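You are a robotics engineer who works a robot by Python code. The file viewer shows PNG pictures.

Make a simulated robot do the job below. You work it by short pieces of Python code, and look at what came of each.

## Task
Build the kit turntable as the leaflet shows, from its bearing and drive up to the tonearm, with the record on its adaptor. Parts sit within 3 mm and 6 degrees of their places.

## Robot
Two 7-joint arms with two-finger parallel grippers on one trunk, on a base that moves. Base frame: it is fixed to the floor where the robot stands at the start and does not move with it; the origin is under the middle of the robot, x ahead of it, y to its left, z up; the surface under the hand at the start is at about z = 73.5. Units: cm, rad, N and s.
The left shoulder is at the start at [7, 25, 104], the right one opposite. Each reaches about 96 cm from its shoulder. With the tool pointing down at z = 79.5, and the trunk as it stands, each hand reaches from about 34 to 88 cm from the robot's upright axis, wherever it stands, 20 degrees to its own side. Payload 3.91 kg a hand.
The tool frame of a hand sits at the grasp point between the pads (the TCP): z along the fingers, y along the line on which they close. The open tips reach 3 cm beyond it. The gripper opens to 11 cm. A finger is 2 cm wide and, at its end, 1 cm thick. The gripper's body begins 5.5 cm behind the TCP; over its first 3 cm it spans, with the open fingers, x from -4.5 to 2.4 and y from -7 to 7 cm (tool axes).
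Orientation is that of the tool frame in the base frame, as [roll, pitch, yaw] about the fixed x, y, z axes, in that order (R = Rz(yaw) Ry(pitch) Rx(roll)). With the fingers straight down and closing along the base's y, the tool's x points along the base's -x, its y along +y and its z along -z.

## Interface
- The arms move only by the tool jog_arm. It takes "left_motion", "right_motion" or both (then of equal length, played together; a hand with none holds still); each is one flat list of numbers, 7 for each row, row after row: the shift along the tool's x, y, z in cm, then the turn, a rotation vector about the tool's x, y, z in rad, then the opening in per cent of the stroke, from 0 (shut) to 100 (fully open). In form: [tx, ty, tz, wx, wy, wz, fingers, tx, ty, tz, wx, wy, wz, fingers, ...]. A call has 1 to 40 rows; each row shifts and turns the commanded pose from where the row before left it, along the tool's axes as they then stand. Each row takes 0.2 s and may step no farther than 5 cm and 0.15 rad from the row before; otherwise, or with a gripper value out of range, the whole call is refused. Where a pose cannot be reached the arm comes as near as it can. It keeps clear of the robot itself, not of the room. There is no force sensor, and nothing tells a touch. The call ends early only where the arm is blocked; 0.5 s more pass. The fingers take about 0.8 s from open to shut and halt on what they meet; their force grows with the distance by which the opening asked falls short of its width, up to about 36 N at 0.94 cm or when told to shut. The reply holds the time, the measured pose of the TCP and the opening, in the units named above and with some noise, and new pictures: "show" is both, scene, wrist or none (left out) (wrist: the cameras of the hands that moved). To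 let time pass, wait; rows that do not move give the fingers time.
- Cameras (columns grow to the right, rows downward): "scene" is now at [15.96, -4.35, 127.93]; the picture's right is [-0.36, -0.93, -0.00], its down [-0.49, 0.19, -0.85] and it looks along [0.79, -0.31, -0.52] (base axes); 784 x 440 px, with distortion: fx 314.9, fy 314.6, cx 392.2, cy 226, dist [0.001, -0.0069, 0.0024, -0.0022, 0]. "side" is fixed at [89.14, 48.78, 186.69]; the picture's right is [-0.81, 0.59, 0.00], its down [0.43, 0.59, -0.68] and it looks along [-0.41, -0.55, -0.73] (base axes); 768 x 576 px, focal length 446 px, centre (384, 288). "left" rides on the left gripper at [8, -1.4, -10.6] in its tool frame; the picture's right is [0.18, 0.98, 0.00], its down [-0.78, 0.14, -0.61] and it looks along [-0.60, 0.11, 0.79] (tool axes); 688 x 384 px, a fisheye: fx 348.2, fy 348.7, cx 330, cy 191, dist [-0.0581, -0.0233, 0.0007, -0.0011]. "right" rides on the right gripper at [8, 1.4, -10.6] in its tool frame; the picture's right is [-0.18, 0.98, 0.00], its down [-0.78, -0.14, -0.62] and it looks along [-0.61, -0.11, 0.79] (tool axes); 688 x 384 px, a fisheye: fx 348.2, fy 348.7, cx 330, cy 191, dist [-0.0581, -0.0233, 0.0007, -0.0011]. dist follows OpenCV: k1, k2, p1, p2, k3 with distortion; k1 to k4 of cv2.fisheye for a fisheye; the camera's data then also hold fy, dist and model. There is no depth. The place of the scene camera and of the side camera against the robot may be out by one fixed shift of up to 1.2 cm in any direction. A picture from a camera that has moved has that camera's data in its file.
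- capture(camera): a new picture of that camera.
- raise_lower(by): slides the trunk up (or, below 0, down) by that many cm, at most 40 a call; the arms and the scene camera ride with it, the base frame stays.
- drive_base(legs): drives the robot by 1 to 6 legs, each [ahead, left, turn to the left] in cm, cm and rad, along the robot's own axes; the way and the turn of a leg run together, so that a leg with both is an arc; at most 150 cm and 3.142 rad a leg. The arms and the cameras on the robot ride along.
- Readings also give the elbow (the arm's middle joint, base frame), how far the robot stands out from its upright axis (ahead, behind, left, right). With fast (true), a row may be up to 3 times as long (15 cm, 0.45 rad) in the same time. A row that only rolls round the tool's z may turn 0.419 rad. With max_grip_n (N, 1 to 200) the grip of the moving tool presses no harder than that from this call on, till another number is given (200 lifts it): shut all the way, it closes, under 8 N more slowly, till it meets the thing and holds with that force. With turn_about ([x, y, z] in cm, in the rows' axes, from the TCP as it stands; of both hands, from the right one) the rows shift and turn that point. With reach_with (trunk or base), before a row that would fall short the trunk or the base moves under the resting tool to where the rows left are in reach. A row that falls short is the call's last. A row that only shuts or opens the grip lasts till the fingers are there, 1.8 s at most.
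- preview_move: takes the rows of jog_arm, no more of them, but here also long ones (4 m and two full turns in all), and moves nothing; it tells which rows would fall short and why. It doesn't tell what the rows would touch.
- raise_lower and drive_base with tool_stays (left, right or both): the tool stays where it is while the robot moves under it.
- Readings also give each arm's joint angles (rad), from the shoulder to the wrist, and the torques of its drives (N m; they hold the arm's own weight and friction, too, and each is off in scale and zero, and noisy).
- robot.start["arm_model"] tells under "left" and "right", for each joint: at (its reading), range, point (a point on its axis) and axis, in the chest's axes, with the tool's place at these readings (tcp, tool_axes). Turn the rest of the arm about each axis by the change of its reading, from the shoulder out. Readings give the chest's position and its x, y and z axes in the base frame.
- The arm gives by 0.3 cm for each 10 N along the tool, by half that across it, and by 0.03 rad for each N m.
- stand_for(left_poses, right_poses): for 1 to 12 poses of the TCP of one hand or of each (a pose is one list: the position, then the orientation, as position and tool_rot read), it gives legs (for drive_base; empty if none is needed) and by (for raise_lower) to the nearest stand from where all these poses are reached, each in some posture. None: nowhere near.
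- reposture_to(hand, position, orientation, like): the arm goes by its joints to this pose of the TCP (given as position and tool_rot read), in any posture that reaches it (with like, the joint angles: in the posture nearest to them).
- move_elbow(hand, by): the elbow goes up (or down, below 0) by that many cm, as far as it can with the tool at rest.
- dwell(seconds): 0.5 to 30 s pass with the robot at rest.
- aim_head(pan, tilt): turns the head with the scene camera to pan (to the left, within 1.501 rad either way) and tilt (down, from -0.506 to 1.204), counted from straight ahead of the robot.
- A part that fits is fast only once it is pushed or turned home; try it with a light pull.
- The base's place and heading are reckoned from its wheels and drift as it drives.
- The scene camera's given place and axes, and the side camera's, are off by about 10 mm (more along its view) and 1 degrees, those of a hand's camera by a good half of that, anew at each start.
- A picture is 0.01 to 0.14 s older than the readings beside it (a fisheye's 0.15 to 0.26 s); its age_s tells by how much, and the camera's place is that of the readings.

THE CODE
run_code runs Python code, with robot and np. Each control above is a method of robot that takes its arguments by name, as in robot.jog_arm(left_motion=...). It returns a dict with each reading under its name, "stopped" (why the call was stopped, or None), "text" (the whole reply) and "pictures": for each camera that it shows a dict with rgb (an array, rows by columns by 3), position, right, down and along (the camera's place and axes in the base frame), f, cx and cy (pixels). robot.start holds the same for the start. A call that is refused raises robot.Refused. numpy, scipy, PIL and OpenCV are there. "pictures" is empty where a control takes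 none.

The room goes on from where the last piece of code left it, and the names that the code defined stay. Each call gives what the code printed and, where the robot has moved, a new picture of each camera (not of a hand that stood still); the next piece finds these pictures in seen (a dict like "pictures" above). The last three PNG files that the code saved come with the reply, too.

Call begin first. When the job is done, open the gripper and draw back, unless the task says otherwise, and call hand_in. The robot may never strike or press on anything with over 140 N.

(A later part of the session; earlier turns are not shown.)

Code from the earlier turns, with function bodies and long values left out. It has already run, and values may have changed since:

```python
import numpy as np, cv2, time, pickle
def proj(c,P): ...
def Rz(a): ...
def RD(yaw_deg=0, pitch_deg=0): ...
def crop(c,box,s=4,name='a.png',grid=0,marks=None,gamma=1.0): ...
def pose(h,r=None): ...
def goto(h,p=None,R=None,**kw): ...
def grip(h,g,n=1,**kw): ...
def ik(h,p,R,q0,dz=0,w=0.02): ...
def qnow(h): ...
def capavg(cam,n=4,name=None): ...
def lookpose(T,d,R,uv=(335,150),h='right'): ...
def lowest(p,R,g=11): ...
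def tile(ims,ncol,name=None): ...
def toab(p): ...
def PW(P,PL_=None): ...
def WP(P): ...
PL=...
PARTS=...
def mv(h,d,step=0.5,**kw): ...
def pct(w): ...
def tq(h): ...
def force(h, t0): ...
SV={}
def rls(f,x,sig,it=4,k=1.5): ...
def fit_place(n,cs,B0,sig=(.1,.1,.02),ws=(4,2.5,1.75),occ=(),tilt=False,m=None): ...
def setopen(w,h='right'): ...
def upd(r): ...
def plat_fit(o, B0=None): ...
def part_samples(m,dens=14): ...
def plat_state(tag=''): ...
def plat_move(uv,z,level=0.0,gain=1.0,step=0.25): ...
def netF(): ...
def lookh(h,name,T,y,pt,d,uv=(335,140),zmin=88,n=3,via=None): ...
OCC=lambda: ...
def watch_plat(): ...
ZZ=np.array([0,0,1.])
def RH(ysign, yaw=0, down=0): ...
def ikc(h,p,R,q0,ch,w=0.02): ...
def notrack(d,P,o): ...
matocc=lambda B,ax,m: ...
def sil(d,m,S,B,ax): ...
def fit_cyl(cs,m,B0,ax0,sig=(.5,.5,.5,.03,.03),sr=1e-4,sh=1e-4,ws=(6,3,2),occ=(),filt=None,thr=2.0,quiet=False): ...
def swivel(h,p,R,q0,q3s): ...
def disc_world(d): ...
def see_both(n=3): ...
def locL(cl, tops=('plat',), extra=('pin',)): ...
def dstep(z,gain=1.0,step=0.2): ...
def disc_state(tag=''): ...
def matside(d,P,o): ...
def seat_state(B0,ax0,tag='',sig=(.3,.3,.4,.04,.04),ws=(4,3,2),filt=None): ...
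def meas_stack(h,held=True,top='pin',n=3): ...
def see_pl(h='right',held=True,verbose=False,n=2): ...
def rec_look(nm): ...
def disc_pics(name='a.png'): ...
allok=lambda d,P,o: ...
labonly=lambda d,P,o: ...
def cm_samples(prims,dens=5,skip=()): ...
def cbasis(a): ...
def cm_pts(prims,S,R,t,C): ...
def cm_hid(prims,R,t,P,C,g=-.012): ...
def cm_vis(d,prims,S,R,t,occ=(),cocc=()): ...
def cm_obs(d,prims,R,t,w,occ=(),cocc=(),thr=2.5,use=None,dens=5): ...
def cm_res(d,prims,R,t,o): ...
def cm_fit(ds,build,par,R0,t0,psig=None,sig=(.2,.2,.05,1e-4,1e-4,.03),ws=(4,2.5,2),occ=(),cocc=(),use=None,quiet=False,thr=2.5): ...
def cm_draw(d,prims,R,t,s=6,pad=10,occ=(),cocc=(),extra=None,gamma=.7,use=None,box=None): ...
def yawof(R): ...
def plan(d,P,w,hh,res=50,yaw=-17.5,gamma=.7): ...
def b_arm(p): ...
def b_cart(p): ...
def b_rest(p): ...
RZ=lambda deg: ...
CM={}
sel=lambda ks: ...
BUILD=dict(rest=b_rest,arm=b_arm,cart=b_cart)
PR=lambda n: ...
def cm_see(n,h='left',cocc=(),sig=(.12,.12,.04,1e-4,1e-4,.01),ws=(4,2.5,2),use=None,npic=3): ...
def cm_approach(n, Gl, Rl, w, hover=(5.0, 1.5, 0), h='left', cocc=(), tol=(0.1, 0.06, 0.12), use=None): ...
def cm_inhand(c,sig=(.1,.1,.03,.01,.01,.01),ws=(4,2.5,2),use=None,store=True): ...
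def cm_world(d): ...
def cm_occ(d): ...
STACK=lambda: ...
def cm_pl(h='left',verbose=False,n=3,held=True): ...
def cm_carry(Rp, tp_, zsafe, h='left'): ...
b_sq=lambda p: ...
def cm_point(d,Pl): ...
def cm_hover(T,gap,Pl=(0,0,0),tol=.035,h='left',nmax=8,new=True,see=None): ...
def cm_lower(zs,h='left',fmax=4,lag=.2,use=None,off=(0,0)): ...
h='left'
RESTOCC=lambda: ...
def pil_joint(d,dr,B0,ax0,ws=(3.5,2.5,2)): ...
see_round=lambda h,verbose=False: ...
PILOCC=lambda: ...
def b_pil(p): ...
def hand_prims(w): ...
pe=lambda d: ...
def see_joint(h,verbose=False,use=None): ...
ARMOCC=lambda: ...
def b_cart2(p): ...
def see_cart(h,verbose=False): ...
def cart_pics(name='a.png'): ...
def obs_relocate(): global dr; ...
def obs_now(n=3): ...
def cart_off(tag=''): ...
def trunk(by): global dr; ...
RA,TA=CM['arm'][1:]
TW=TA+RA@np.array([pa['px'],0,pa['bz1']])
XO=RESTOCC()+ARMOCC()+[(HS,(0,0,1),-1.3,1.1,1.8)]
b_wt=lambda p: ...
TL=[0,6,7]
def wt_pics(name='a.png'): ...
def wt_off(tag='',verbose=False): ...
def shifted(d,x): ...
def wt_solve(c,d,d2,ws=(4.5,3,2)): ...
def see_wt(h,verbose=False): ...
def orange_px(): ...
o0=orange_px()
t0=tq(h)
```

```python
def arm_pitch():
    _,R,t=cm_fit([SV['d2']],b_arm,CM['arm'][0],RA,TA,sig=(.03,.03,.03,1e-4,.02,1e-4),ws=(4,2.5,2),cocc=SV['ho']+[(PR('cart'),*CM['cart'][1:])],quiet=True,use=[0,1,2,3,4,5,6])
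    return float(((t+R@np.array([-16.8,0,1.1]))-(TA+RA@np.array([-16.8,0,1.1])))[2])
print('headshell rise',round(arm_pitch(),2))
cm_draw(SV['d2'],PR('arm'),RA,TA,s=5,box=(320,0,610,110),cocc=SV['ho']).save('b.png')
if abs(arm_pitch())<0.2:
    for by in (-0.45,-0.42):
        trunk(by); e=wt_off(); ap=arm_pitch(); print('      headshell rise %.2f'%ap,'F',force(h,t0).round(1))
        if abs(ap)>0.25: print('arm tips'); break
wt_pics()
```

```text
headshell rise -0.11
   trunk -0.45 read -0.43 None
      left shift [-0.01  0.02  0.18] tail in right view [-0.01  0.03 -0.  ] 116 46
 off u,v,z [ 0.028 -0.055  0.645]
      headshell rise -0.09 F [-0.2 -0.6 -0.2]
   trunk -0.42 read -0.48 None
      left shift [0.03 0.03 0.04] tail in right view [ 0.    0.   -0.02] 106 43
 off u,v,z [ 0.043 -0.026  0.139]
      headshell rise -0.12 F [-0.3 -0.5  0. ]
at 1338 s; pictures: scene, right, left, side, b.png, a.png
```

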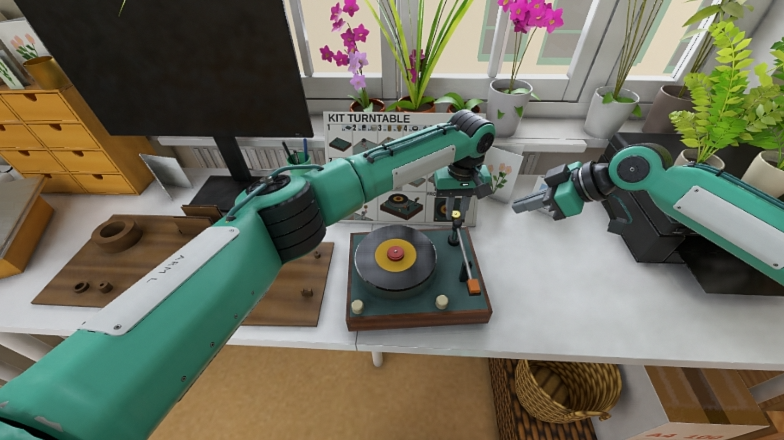

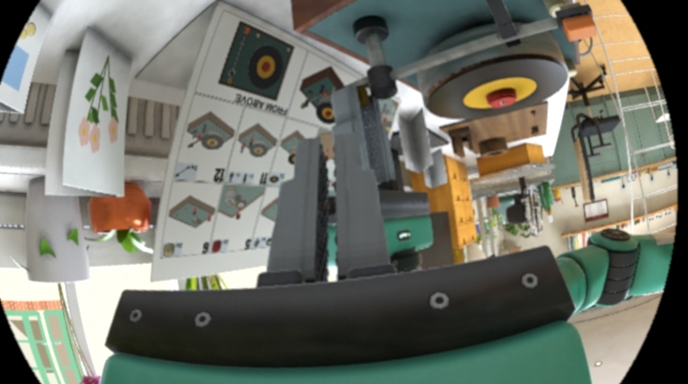

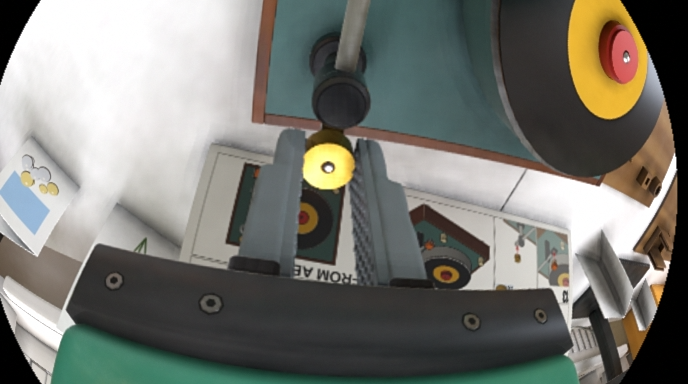

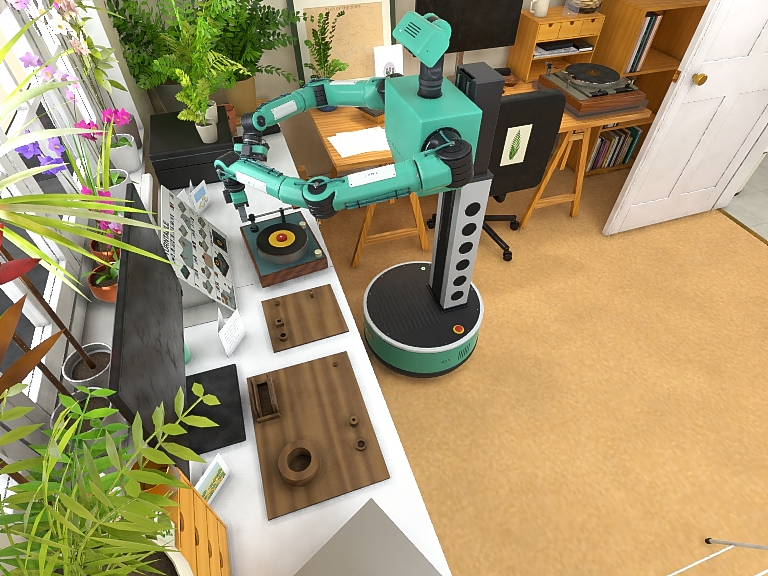

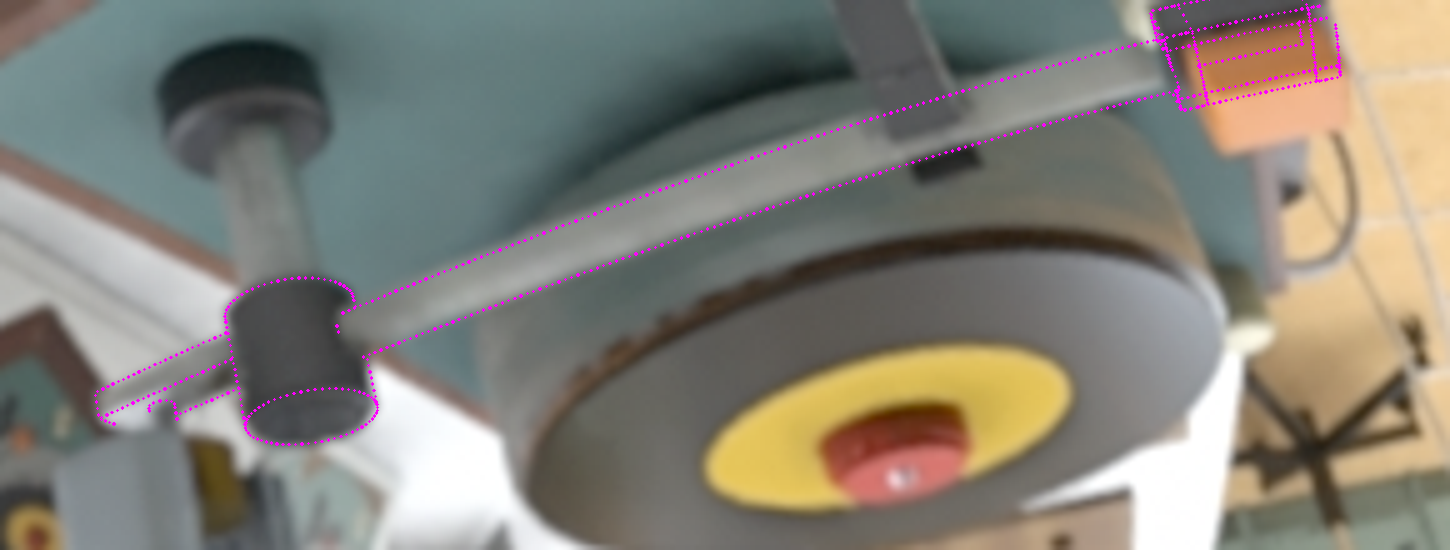

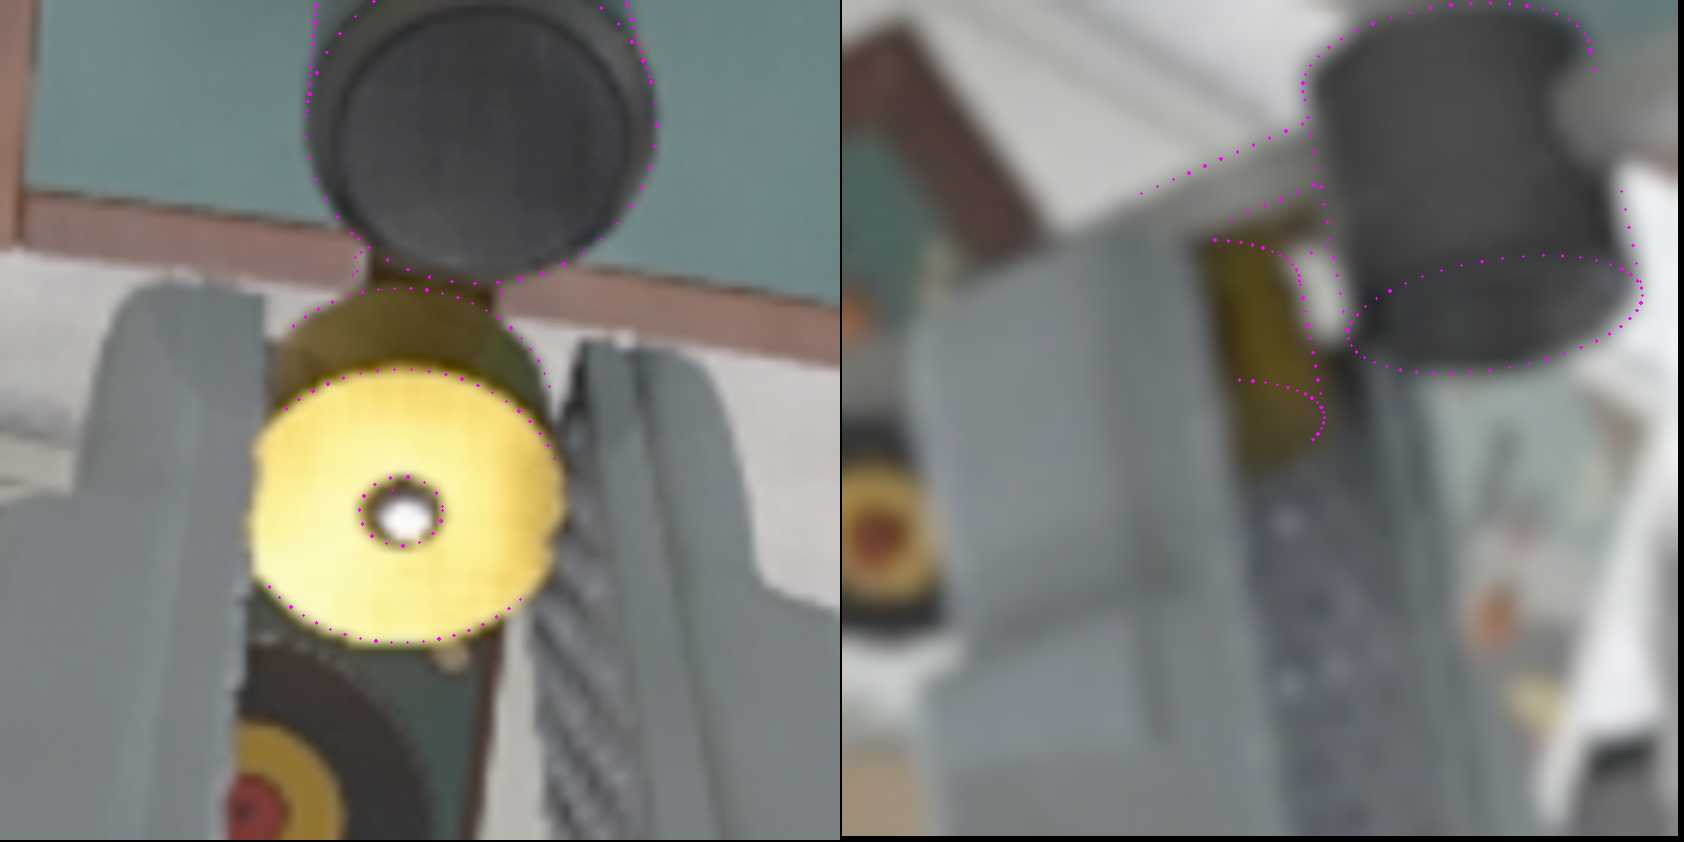

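```python
r=grip('left',pct(3.6),max_grip_n=200)
r=robot.dwell(seconds=0.8)
print({k:r[k] for k in r if k not in('pictures','text')}.keys())
print(r['text'][:900])
r=mv('left',(0,0,5),0.4)
```

```text
left opening 3.61 at [ 52.92  -85.078  88.69 ]
dict_keys(['stopped', 't', 'left_position', 'left_tool_rot', 'left_opening', 'left_joint angles', 'left_joint torques', 'left_elbow', 'right_position', 'right_tool_rot', 'right_opening', 'right_joint angles', 'right_joint torques', 'right_elbow', 'trunk travel left (down, up)', 'robot x, y, heading', 'stands out', 'chest position', 'chest axes', 'head pan, tilt'])
t: 1339.7
left_position: [54.96, -82.51, 88.68]
left_tool_rot: [-3.141, 0.004, 2.978]
left_opening: 3.61
left_joint angles: [1.354, -0.129, -1.386, 0.806, 1.264, -1.567, 1.025]
left_joint torques: [30.25, 2.06, 8.29, 0.12, -0.04, -0.24, -0.4]
left_elbow: [39.08, -48.56, 108.51]
right_position: [46.35, -93.63, 95.36]
right_tool_rot: [3.137, 0.771, -2.344]
right_opening: 0.44
right_joint angles: [1.117, 0.981, -1.145, 1.74, 1.66, -0.942, -0.476]
right_joint torques: [20.39, 4.74, 11.31, 2.91, 0.12, 0.4, 0.19]
right_elbow: [2.42, -116.39, 106.91]
trunk travel left (down, up): [-59.9, 34.1]
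robot x, y, heading: [-9.78, -53.09, -0.269]
stands out: [75.6, 29.0, 31.5, 65.7]
chest position: [-9.37, -53.82, 116.61]
chest axes: [[0.9629, -0.2698, -0.0044], [0.2698, 0.9629, 0.0018], [0.0038, -0.0029, 1.0]]
head pan, tilt: [0.058, 0.799]
at 1343 s; pictures: scene, left, side
```

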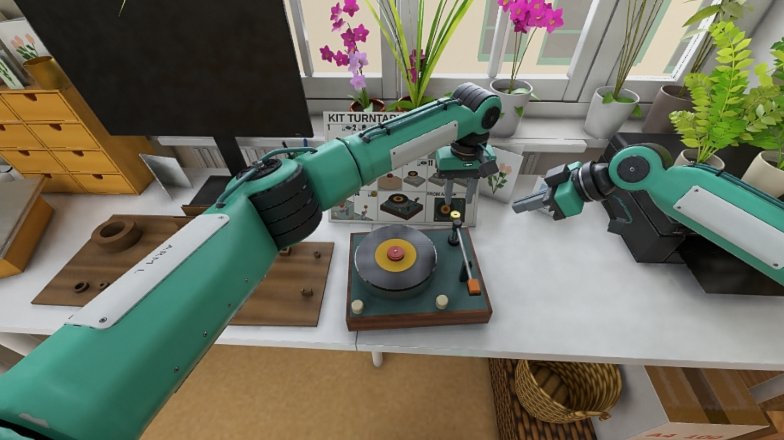

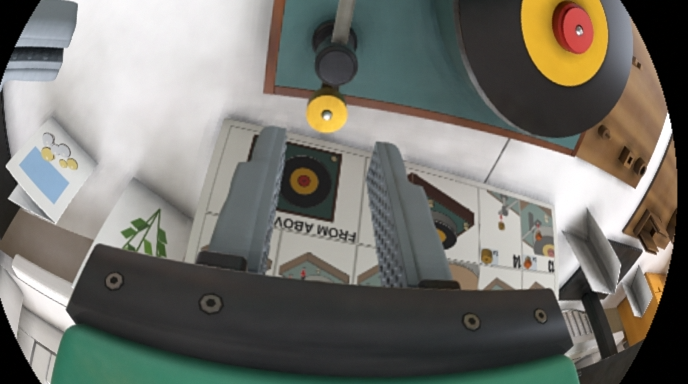

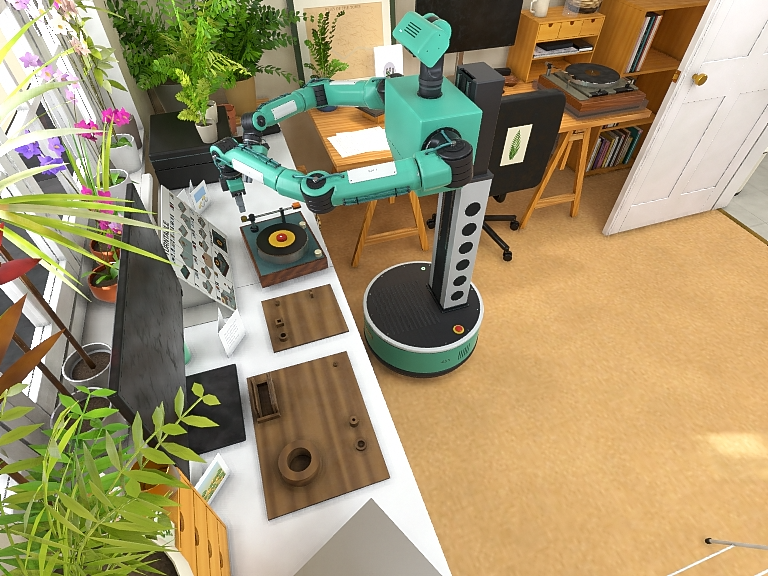

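```python
import inspect
import subprocess
print(subprocess.run("cd /workdir; ls; grep -n -A22 -E '^def (cc|crop|tile|cm_fit|cm_draw|fit_place|locate|STACK|labonly)\\(' lib*.py | cut -d- -f3- | cut -c1-260 | head -230",shell=True,capture_output=True,text=True).stdout)
SV['d2']=obs_now(); SV['ho']=[]
print('pitch',arm_pitch())
```

```text
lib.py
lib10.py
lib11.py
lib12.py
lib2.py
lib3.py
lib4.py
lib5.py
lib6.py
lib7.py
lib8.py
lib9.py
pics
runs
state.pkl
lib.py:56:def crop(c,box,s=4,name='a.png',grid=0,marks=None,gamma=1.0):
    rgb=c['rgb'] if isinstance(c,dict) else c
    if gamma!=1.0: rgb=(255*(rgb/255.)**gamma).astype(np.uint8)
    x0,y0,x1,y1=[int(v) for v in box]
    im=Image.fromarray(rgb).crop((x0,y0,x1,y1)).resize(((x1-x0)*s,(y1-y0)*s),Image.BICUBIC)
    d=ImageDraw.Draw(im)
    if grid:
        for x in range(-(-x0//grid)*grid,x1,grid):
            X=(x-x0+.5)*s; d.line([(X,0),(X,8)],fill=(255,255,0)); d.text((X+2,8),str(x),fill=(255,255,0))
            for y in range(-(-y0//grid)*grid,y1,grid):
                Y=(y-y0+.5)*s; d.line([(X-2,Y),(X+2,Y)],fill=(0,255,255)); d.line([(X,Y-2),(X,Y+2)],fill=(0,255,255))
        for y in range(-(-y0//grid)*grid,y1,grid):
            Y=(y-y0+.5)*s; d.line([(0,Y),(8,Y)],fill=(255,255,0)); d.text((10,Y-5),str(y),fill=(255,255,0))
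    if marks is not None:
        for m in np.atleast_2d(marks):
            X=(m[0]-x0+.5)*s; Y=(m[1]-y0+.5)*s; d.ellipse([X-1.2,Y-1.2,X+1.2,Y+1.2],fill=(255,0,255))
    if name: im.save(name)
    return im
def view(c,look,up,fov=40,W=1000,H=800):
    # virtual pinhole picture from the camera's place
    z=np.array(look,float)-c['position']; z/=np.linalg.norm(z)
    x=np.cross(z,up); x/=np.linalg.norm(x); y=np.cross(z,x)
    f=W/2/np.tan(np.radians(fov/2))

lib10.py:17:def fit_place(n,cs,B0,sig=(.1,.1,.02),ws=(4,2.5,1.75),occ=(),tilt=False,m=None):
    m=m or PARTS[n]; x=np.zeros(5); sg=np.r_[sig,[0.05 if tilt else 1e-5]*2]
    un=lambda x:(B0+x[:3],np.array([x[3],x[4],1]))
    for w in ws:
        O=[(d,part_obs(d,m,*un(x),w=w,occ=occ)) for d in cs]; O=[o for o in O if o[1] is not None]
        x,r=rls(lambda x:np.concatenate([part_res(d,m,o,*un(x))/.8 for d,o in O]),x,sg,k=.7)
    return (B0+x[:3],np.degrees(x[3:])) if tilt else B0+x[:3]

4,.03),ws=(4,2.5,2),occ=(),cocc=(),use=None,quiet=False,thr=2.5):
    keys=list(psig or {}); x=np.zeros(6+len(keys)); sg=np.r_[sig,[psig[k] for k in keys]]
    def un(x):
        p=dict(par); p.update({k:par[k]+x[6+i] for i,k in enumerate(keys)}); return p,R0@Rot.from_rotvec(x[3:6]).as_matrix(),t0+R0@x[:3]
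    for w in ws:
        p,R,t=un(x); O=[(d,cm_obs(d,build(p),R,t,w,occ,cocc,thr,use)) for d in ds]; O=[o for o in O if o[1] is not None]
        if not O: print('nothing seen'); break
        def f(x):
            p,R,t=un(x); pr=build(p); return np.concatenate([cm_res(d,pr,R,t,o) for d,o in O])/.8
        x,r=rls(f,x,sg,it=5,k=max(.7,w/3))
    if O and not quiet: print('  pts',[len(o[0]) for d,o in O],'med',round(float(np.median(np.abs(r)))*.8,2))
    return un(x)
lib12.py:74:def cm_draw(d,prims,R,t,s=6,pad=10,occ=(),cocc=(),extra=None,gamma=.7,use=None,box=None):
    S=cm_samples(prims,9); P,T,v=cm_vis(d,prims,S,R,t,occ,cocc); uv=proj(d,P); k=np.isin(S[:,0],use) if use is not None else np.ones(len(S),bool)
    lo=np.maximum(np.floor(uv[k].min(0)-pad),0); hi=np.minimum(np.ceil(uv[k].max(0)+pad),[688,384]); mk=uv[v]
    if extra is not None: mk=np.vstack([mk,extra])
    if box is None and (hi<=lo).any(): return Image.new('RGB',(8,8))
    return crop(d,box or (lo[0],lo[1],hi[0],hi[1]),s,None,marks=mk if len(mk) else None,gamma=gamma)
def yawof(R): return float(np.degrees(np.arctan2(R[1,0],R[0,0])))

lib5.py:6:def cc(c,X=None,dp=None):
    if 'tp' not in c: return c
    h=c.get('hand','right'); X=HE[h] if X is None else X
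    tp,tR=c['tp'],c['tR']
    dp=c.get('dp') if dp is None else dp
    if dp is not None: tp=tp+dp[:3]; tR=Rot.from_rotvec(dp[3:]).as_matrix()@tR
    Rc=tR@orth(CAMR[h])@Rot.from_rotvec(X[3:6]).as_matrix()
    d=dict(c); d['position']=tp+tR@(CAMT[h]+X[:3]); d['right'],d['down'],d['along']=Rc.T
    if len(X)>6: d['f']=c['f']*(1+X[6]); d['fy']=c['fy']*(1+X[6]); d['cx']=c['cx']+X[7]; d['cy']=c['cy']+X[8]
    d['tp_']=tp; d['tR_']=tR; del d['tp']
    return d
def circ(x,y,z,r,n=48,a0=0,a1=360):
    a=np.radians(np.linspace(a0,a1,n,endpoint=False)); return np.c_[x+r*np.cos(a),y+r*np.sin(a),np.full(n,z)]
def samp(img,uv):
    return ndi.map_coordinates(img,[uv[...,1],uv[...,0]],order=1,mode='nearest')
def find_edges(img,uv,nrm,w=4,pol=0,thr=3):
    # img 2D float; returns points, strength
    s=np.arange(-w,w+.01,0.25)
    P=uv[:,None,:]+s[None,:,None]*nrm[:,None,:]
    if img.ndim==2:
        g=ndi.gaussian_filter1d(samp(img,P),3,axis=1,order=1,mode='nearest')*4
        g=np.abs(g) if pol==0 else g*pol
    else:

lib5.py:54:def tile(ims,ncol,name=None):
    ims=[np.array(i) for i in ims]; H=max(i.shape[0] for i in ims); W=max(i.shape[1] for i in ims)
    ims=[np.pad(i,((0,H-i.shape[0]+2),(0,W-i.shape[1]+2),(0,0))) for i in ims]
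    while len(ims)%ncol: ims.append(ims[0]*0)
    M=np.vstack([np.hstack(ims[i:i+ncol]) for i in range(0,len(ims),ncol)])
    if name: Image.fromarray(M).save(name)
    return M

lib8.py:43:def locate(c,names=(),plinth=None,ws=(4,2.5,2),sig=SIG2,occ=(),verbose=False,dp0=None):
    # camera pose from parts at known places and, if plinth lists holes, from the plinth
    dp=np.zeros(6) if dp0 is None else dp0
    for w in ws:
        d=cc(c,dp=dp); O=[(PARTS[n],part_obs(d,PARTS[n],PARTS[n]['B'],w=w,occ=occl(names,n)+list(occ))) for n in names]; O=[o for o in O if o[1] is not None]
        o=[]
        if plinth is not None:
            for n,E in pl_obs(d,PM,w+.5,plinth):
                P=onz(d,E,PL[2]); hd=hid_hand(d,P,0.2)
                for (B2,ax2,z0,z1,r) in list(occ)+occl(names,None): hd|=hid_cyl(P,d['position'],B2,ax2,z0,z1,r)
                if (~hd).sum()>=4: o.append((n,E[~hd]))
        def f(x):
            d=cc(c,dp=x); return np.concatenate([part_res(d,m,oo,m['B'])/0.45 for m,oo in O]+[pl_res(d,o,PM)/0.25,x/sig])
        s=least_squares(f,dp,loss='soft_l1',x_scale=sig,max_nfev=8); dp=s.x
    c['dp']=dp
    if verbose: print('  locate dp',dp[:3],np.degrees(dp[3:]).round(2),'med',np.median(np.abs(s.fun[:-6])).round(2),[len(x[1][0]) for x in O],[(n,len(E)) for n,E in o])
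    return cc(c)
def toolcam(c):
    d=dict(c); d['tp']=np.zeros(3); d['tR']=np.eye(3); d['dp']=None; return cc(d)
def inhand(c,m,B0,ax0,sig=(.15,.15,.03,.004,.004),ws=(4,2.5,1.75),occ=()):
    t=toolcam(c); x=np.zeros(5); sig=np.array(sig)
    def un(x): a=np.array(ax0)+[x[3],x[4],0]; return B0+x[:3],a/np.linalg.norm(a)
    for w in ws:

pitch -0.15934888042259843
at 1343 s; pictures: none, as the robot has not moved
```

```python
d=SV['d2']
print(TW,WP(TW),WP(TA),CM['wt'][0])
_,Rw,tw=cm_fit([d],BUILD['wt'],CM['wt'][0],SV['R2'],TW,sig=(.15,.15,.15,.03,.03,1e-4),ws=(4,2.5,2))
print('weight',WP(tw),'tilt',np.degrees(np.arccos(abs(Rw[2,2]))))
u=proj(d,TW+ZZ*1.0)[0]; s=11; r=40
im1=cm_draw(d,PR('wt'),Rw,tw,s=s,box=(u[0]-r,u[1]-r,u[0]+r,u[1]+r))
im2=crop(d,(u[0]-r,u[1]-r,u[0]+r,u[1]+r),s,None,gamma=.7)
tile([im1,im2],2,'a.png')
crop(d,(0,0,688,384),2,'b.png',gamma=.8)
```

```text
[ 53.    -85.035  85.198] [  9.456 -14.543   5.551] [  6.642 -14.544   4.825] {'h': 1.147, 'r': 1.105, 'rh': 0.28}
  pts [78] med 0.37
weight [  9.477 -14.523   5.591] tilt 0.9223139332007453
at 1343 s; pictures: a.png, b.png
```

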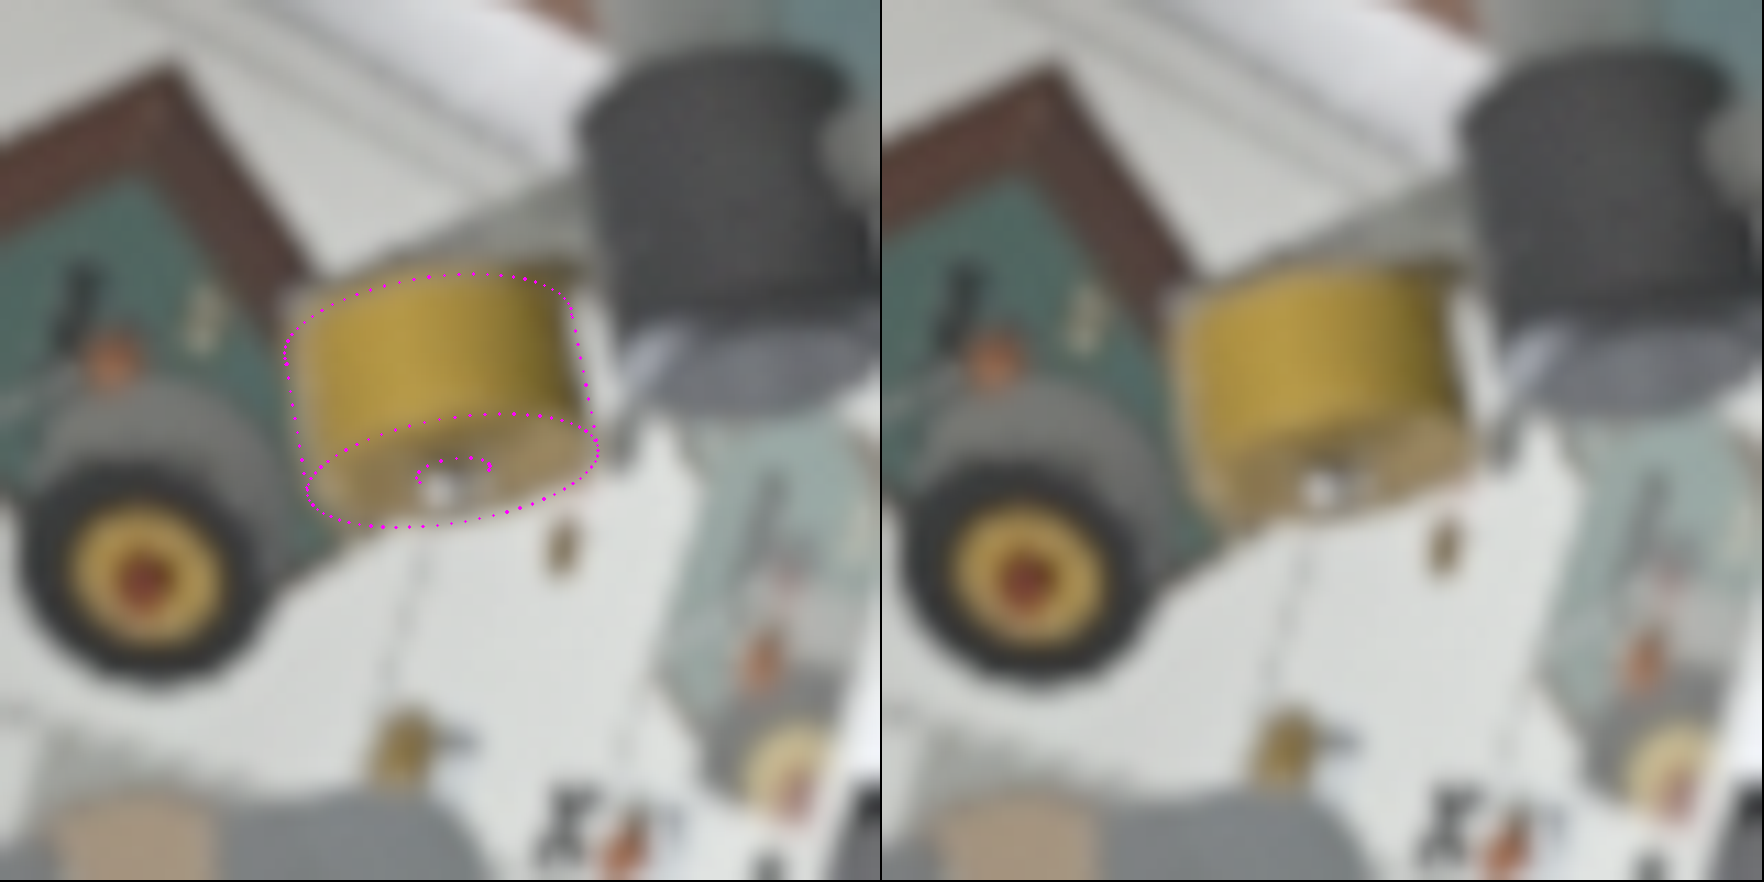

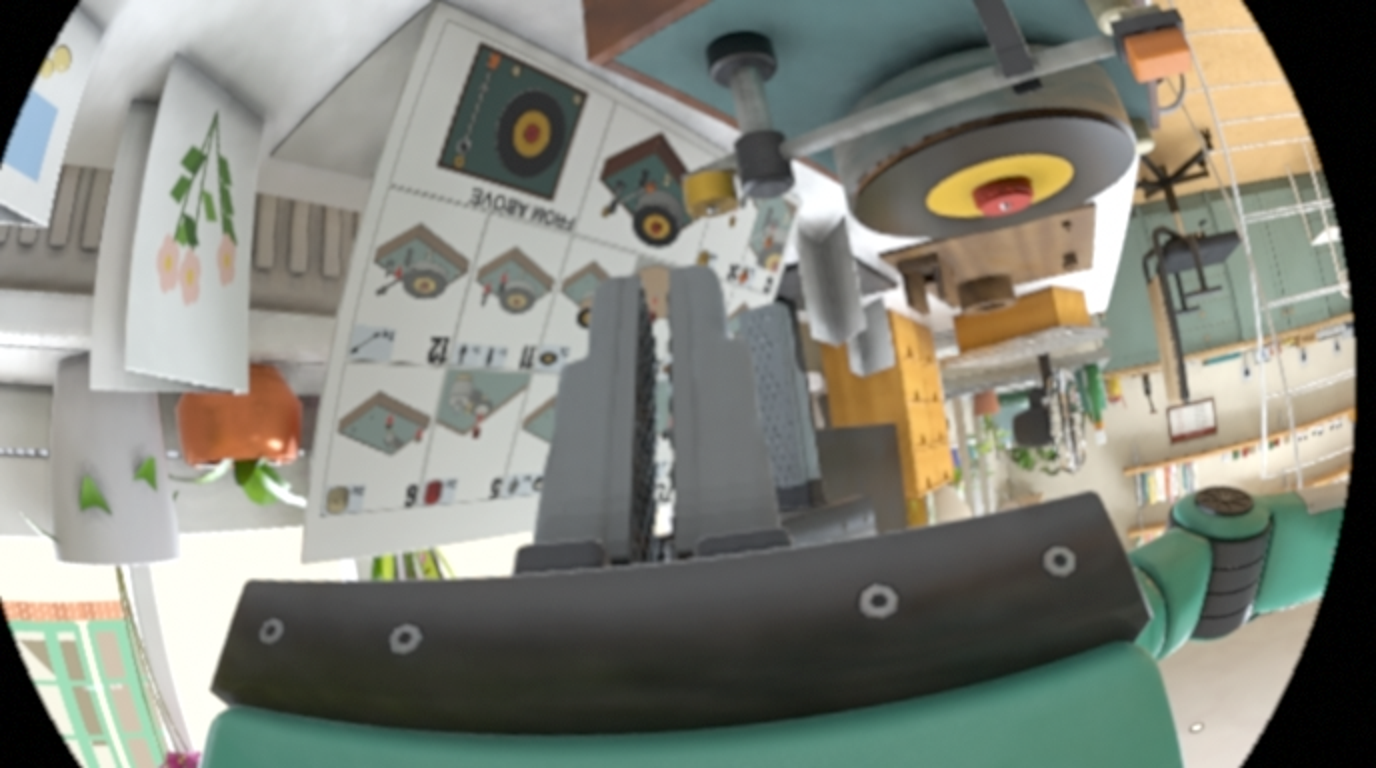

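```python
mv('left',(0,0,4),0.8)
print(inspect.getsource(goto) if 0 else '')
print(subprocess.run("cd /workdir; grep -h -A12 -E '^def (goto|path|lookpose|lowest|STACK|labonly|mv|trunk)\\(' lib*.py | cut -c1-240 | head -120",shell=True,capture_output=True,text=True).stdout)
for h in('left','right'): print(h,WP(pose(h)[0]))
print(PARTS['rec'],PARTS['adap'],PARTS['plat'],PARTS['mat'] if 'mat' in PARTS else None)
print(XO)
```

```text
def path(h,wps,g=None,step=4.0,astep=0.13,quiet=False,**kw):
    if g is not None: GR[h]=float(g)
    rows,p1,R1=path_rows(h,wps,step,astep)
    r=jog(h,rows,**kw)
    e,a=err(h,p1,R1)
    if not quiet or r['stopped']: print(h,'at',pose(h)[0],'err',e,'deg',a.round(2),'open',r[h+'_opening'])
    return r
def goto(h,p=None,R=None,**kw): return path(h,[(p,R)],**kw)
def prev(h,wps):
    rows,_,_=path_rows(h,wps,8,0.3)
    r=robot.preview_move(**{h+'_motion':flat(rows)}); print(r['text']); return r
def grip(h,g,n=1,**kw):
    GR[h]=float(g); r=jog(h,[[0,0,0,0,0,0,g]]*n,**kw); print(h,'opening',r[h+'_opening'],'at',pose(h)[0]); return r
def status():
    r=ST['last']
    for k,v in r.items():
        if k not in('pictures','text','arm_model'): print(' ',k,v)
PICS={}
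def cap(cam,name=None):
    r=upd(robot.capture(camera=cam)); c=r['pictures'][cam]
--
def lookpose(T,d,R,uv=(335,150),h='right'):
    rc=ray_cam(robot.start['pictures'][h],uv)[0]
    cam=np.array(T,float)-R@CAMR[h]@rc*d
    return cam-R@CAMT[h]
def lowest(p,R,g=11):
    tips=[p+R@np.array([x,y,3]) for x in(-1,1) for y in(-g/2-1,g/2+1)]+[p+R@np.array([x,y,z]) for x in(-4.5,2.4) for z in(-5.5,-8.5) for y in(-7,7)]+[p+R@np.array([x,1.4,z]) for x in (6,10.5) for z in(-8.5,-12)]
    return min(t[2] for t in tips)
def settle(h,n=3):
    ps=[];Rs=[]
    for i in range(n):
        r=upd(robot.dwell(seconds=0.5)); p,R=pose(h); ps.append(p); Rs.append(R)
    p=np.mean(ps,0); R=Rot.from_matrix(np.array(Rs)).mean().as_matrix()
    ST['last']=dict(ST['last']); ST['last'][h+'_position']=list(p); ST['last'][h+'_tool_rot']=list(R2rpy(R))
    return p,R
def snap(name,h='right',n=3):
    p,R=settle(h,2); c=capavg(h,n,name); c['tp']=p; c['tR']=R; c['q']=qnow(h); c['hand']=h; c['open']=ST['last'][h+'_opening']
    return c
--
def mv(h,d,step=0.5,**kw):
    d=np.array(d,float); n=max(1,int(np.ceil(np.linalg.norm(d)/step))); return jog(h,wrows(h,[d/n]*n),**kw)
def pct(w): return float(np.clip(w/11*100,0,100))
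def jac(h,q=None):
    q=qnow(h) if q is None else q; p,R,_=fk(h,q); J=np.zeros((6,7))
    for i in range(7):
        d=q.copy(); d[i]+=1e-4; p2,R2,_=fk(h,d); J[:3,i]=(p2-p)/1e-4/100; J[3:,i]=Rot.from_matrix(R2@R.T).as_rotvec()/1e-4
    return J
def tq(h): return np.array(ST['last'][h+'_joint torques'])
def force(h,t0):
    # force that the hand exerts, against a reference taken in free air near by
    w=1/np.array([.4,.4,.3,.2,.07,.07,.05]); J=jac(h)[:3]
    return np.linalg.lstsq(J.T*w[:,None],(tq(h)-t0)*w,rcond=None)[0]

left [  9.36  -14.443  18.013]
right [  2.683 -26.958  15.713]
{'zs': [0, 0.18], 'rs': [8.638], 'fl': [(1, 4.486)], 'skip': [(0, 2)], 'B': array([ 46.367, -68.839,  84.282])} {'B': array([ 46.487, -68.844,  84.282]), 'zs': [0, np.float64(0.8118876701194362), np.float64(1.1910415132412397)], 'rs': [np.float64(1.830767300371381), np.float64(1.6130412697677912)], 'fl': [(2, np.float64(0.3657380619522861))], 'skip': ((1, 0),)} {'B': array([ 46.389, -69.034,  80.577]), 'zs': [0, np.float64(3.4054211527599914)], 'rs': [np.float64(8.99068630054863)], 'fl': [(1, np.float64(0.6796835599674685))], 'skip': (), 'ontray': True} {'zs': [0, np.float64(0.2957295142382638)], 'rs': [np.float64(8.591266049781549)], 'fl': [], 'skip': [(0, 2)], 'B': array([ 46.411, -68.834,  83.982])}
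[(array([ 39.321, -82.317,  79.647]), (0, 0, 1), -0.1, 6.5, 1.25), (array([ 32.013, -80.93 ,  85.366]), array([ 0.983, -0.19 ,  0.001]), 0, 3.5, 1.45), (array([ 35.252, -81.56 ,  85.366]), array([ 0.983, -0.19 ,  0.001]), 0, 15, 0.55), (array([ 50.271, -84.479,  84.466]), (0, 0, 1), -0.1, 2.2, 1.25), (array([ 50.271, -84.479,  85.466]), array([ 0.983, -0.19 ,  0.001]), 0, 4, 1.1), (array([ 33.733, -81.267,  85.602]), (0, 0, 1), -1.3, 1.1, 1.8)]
at 1344 s; pictures: scene, left, side
```

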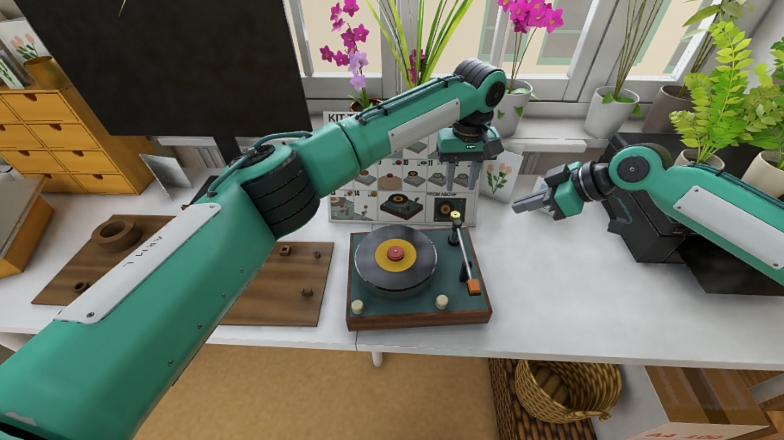

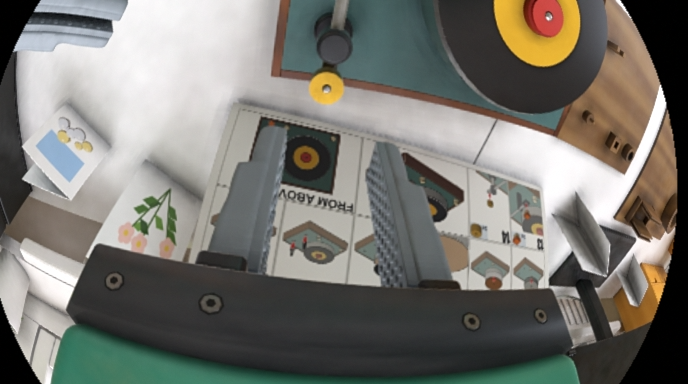

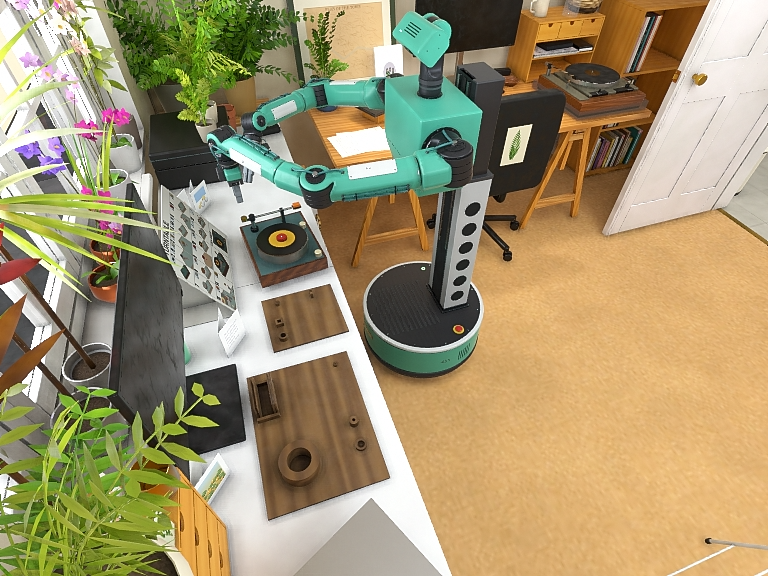

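```python
setopen(8,'left')
T=PW([0,-2,4.7]); R=RD(-11,10)
p=lookpose(T,29,R,(335,130),'left'); print(WP(p),lowest(p,R))
c=lookh('left','fin1',T,-11,10,29,uv=(335,130),zmin=91)
c,d=cm_pl('left',verbose=True,held=False)
SV['f1']=d
mm,B,ax=fit_cyl([d],PARTS['rec'],PARTS['rec']['B'],ZZ,sig=(.3,.3,.02,1e-4,1e-4),ws=(4,2.5,2),filt=labonly); print('record label',WP(B))
mm,B,ax=fit_cyl([d],PARTS['rec'],PARTS['rec']['B'],ZZ,sig=(.3,.3,.02,1e-4,1e-4),ws=(4,2.5,2)); print('record all',WP(B))
print('adaptor',WP(fit_place('adap',[d],PARTS['adap']['B'])))
crop(d,(100,0,600,300),3,'a.png',gamma=.8)
```

```text
left opening 8.03 at [ 52.935 -84.929  97.55 ]
[-7.813 -3.4   18.58 ] 95.09886908913168
fin1 [ 57.4 -55.8  98. ] [ 1.422  0.307 -1.403  1.881  1.295 -1.74   1.637]
  locate dp [-0.19  -0.052  0.002] [ 0.06 -0.02 -0.06] med 0.24 [93, 23] [('f', 8), ('l', 10)]
pts [24] med 0.32
record label [-0.135  0.103  4.641]
pts [199] med 0.44
record all [-0.188  0.083  4.705]
adaptor [-0.09   0.097  4.636]
at 1348 s; pictures: scene, left, side, a.png
```

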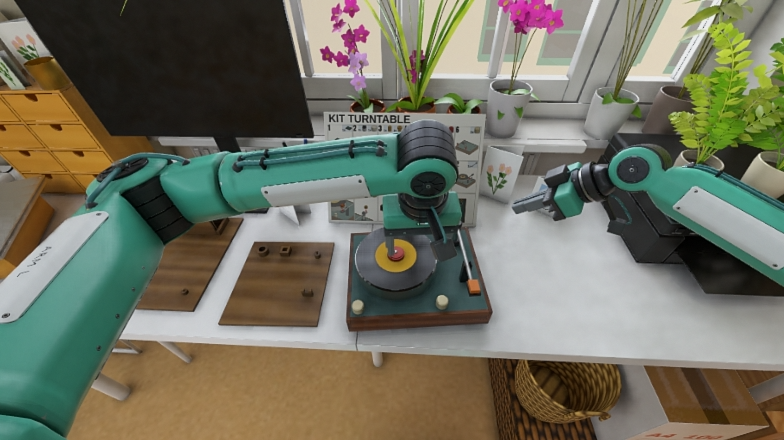

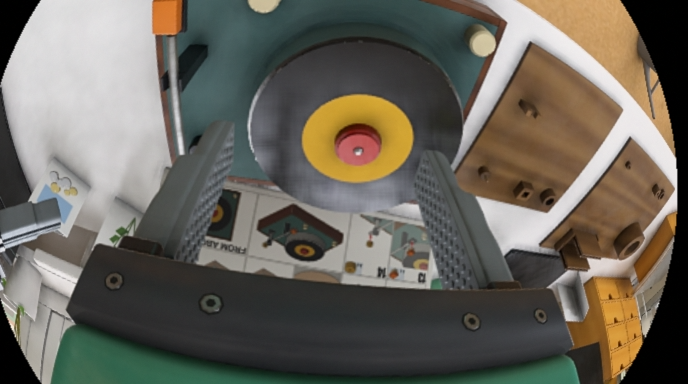

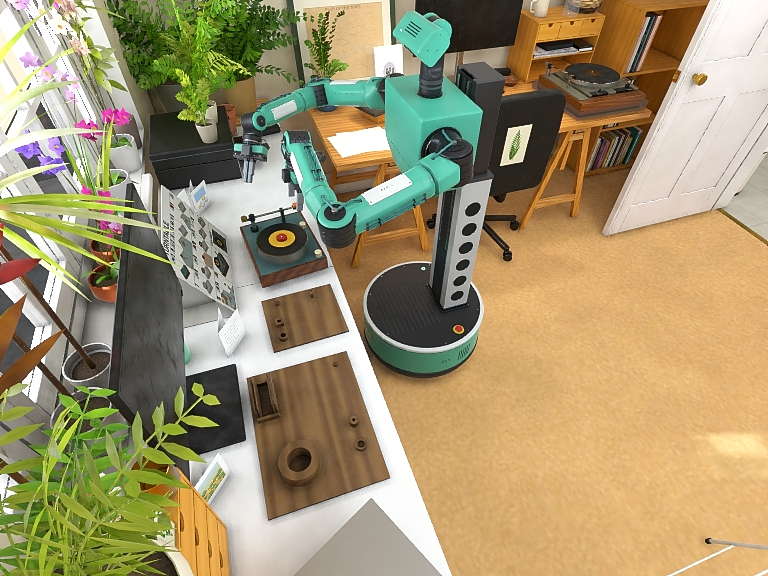

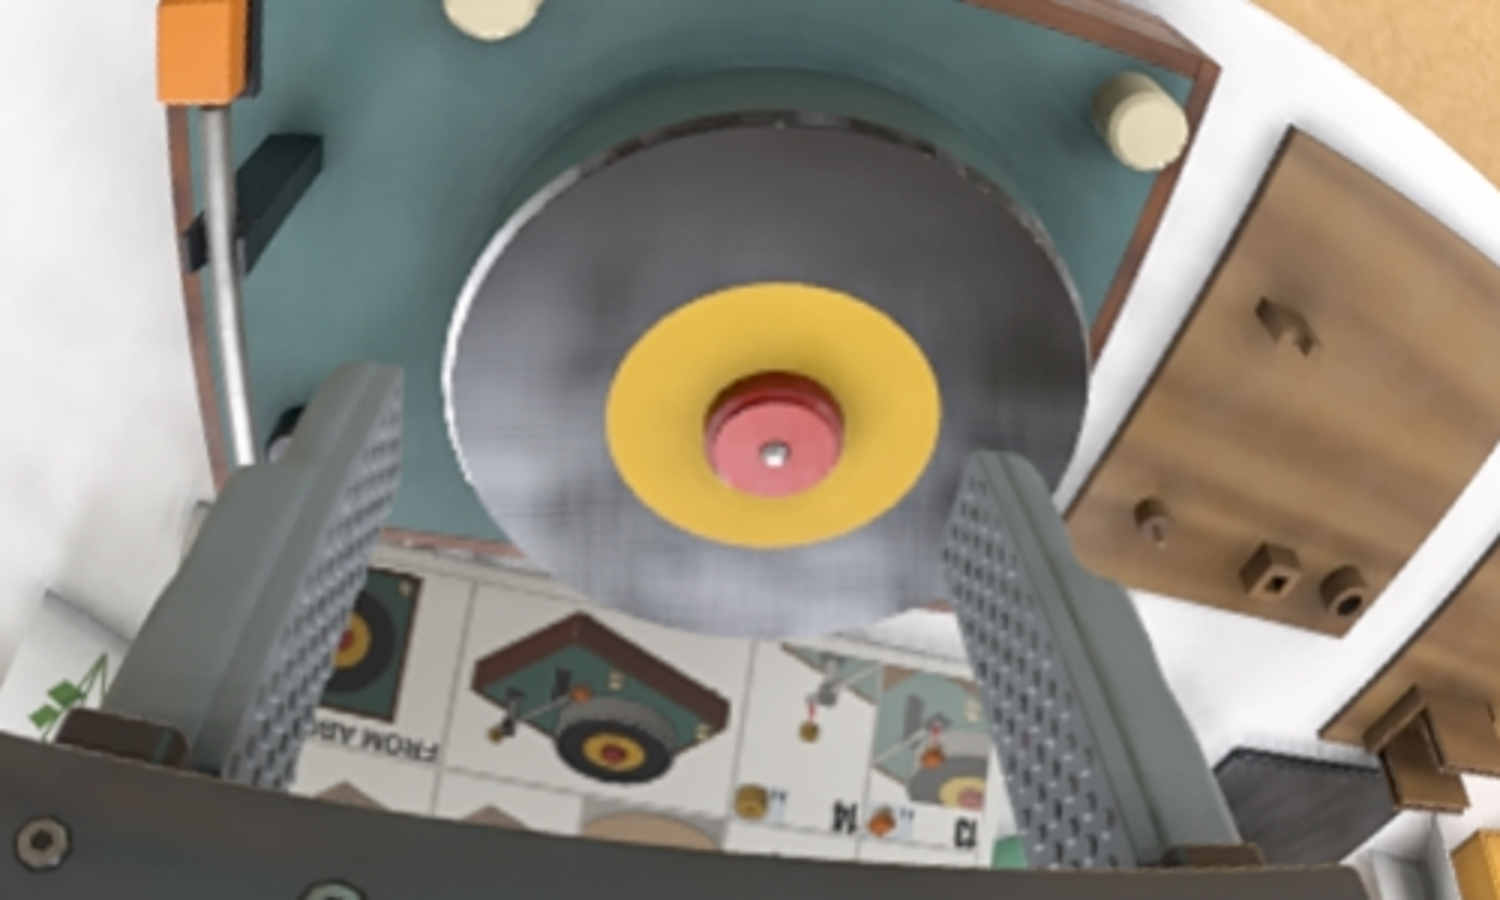

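```python
T=PW([0,-3,4.7]); R=RD(-11,-12)
for dd,uv in((36,(335,110)),):
    p=lookpose(T,dd,R,uv,'left'); print(WP(p),toab(p),lowest(p,R),ik('left',p,R,qnow('left'))[1])
# where would the wrist and the gripper body be?
print('wrist',toab(p-R[:,2]*25))
T=PW([0,-3,4.7]); R=RD(-11,0)
for dd,uv in((36,(335,110)),):
    p=lookpose(T,dd,R,uv,'left'); print(WP(p),toab(p),lowest(p,R),ik('left',p,R,qnow('left'))[1])
setopen(11,'left')
c=lookh('left','fin2',T,-11,0,36,uv=(335,110),zmin=91)
c,d=cm_pl('left',verbose=True,held=False)
SV['f2']=d
mm,B,ax=fit_cyl([d],PARTS['rec'],PARTS['rec']['B'],ZZ,sig=(.3,.3,.02,1e-4,1e-4),ws=(4,2.5,2),filt=labonly); print('record label',WP(B))
print('adaptor',WP(fit_place('adap',[d],PARTS['adap']['B'])))
crop(d,(130,0,560,300),4,'a.png',gamma=.8)
```

```text
[-1.908 -4.741 27.731] [ 63.717 -56.71  107.378] 104.23579284423613 1.571932299862831e-05
wrist [ 68.881 -56.122 131.832]
[-6.655 -4.741 26.831] [ 59.001 -57.247 106.478] 103.47817693034744 7.1978632247728665e-06
left opening 10.99 at [ 38.159 -70.538  98.03 ]
fin2 [ 59.2 -57.3 106.4] [ 1.613  0.258 -1.391  1.691  1.627 -1.756  1.553]
  locate dp [-0.104  0.017 -0.013] [0.07 0.   0.04] med 0.34 [93, 35, 92] [('f', 10), ('l', 14), ('r', 21)]
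pts [24] med 0.38
record label [-0.113  0.114  4.64 ]
adaptor [-0.075  0.108  4.642]
at 1352 s; pictures: scene, left, side, a.png
```

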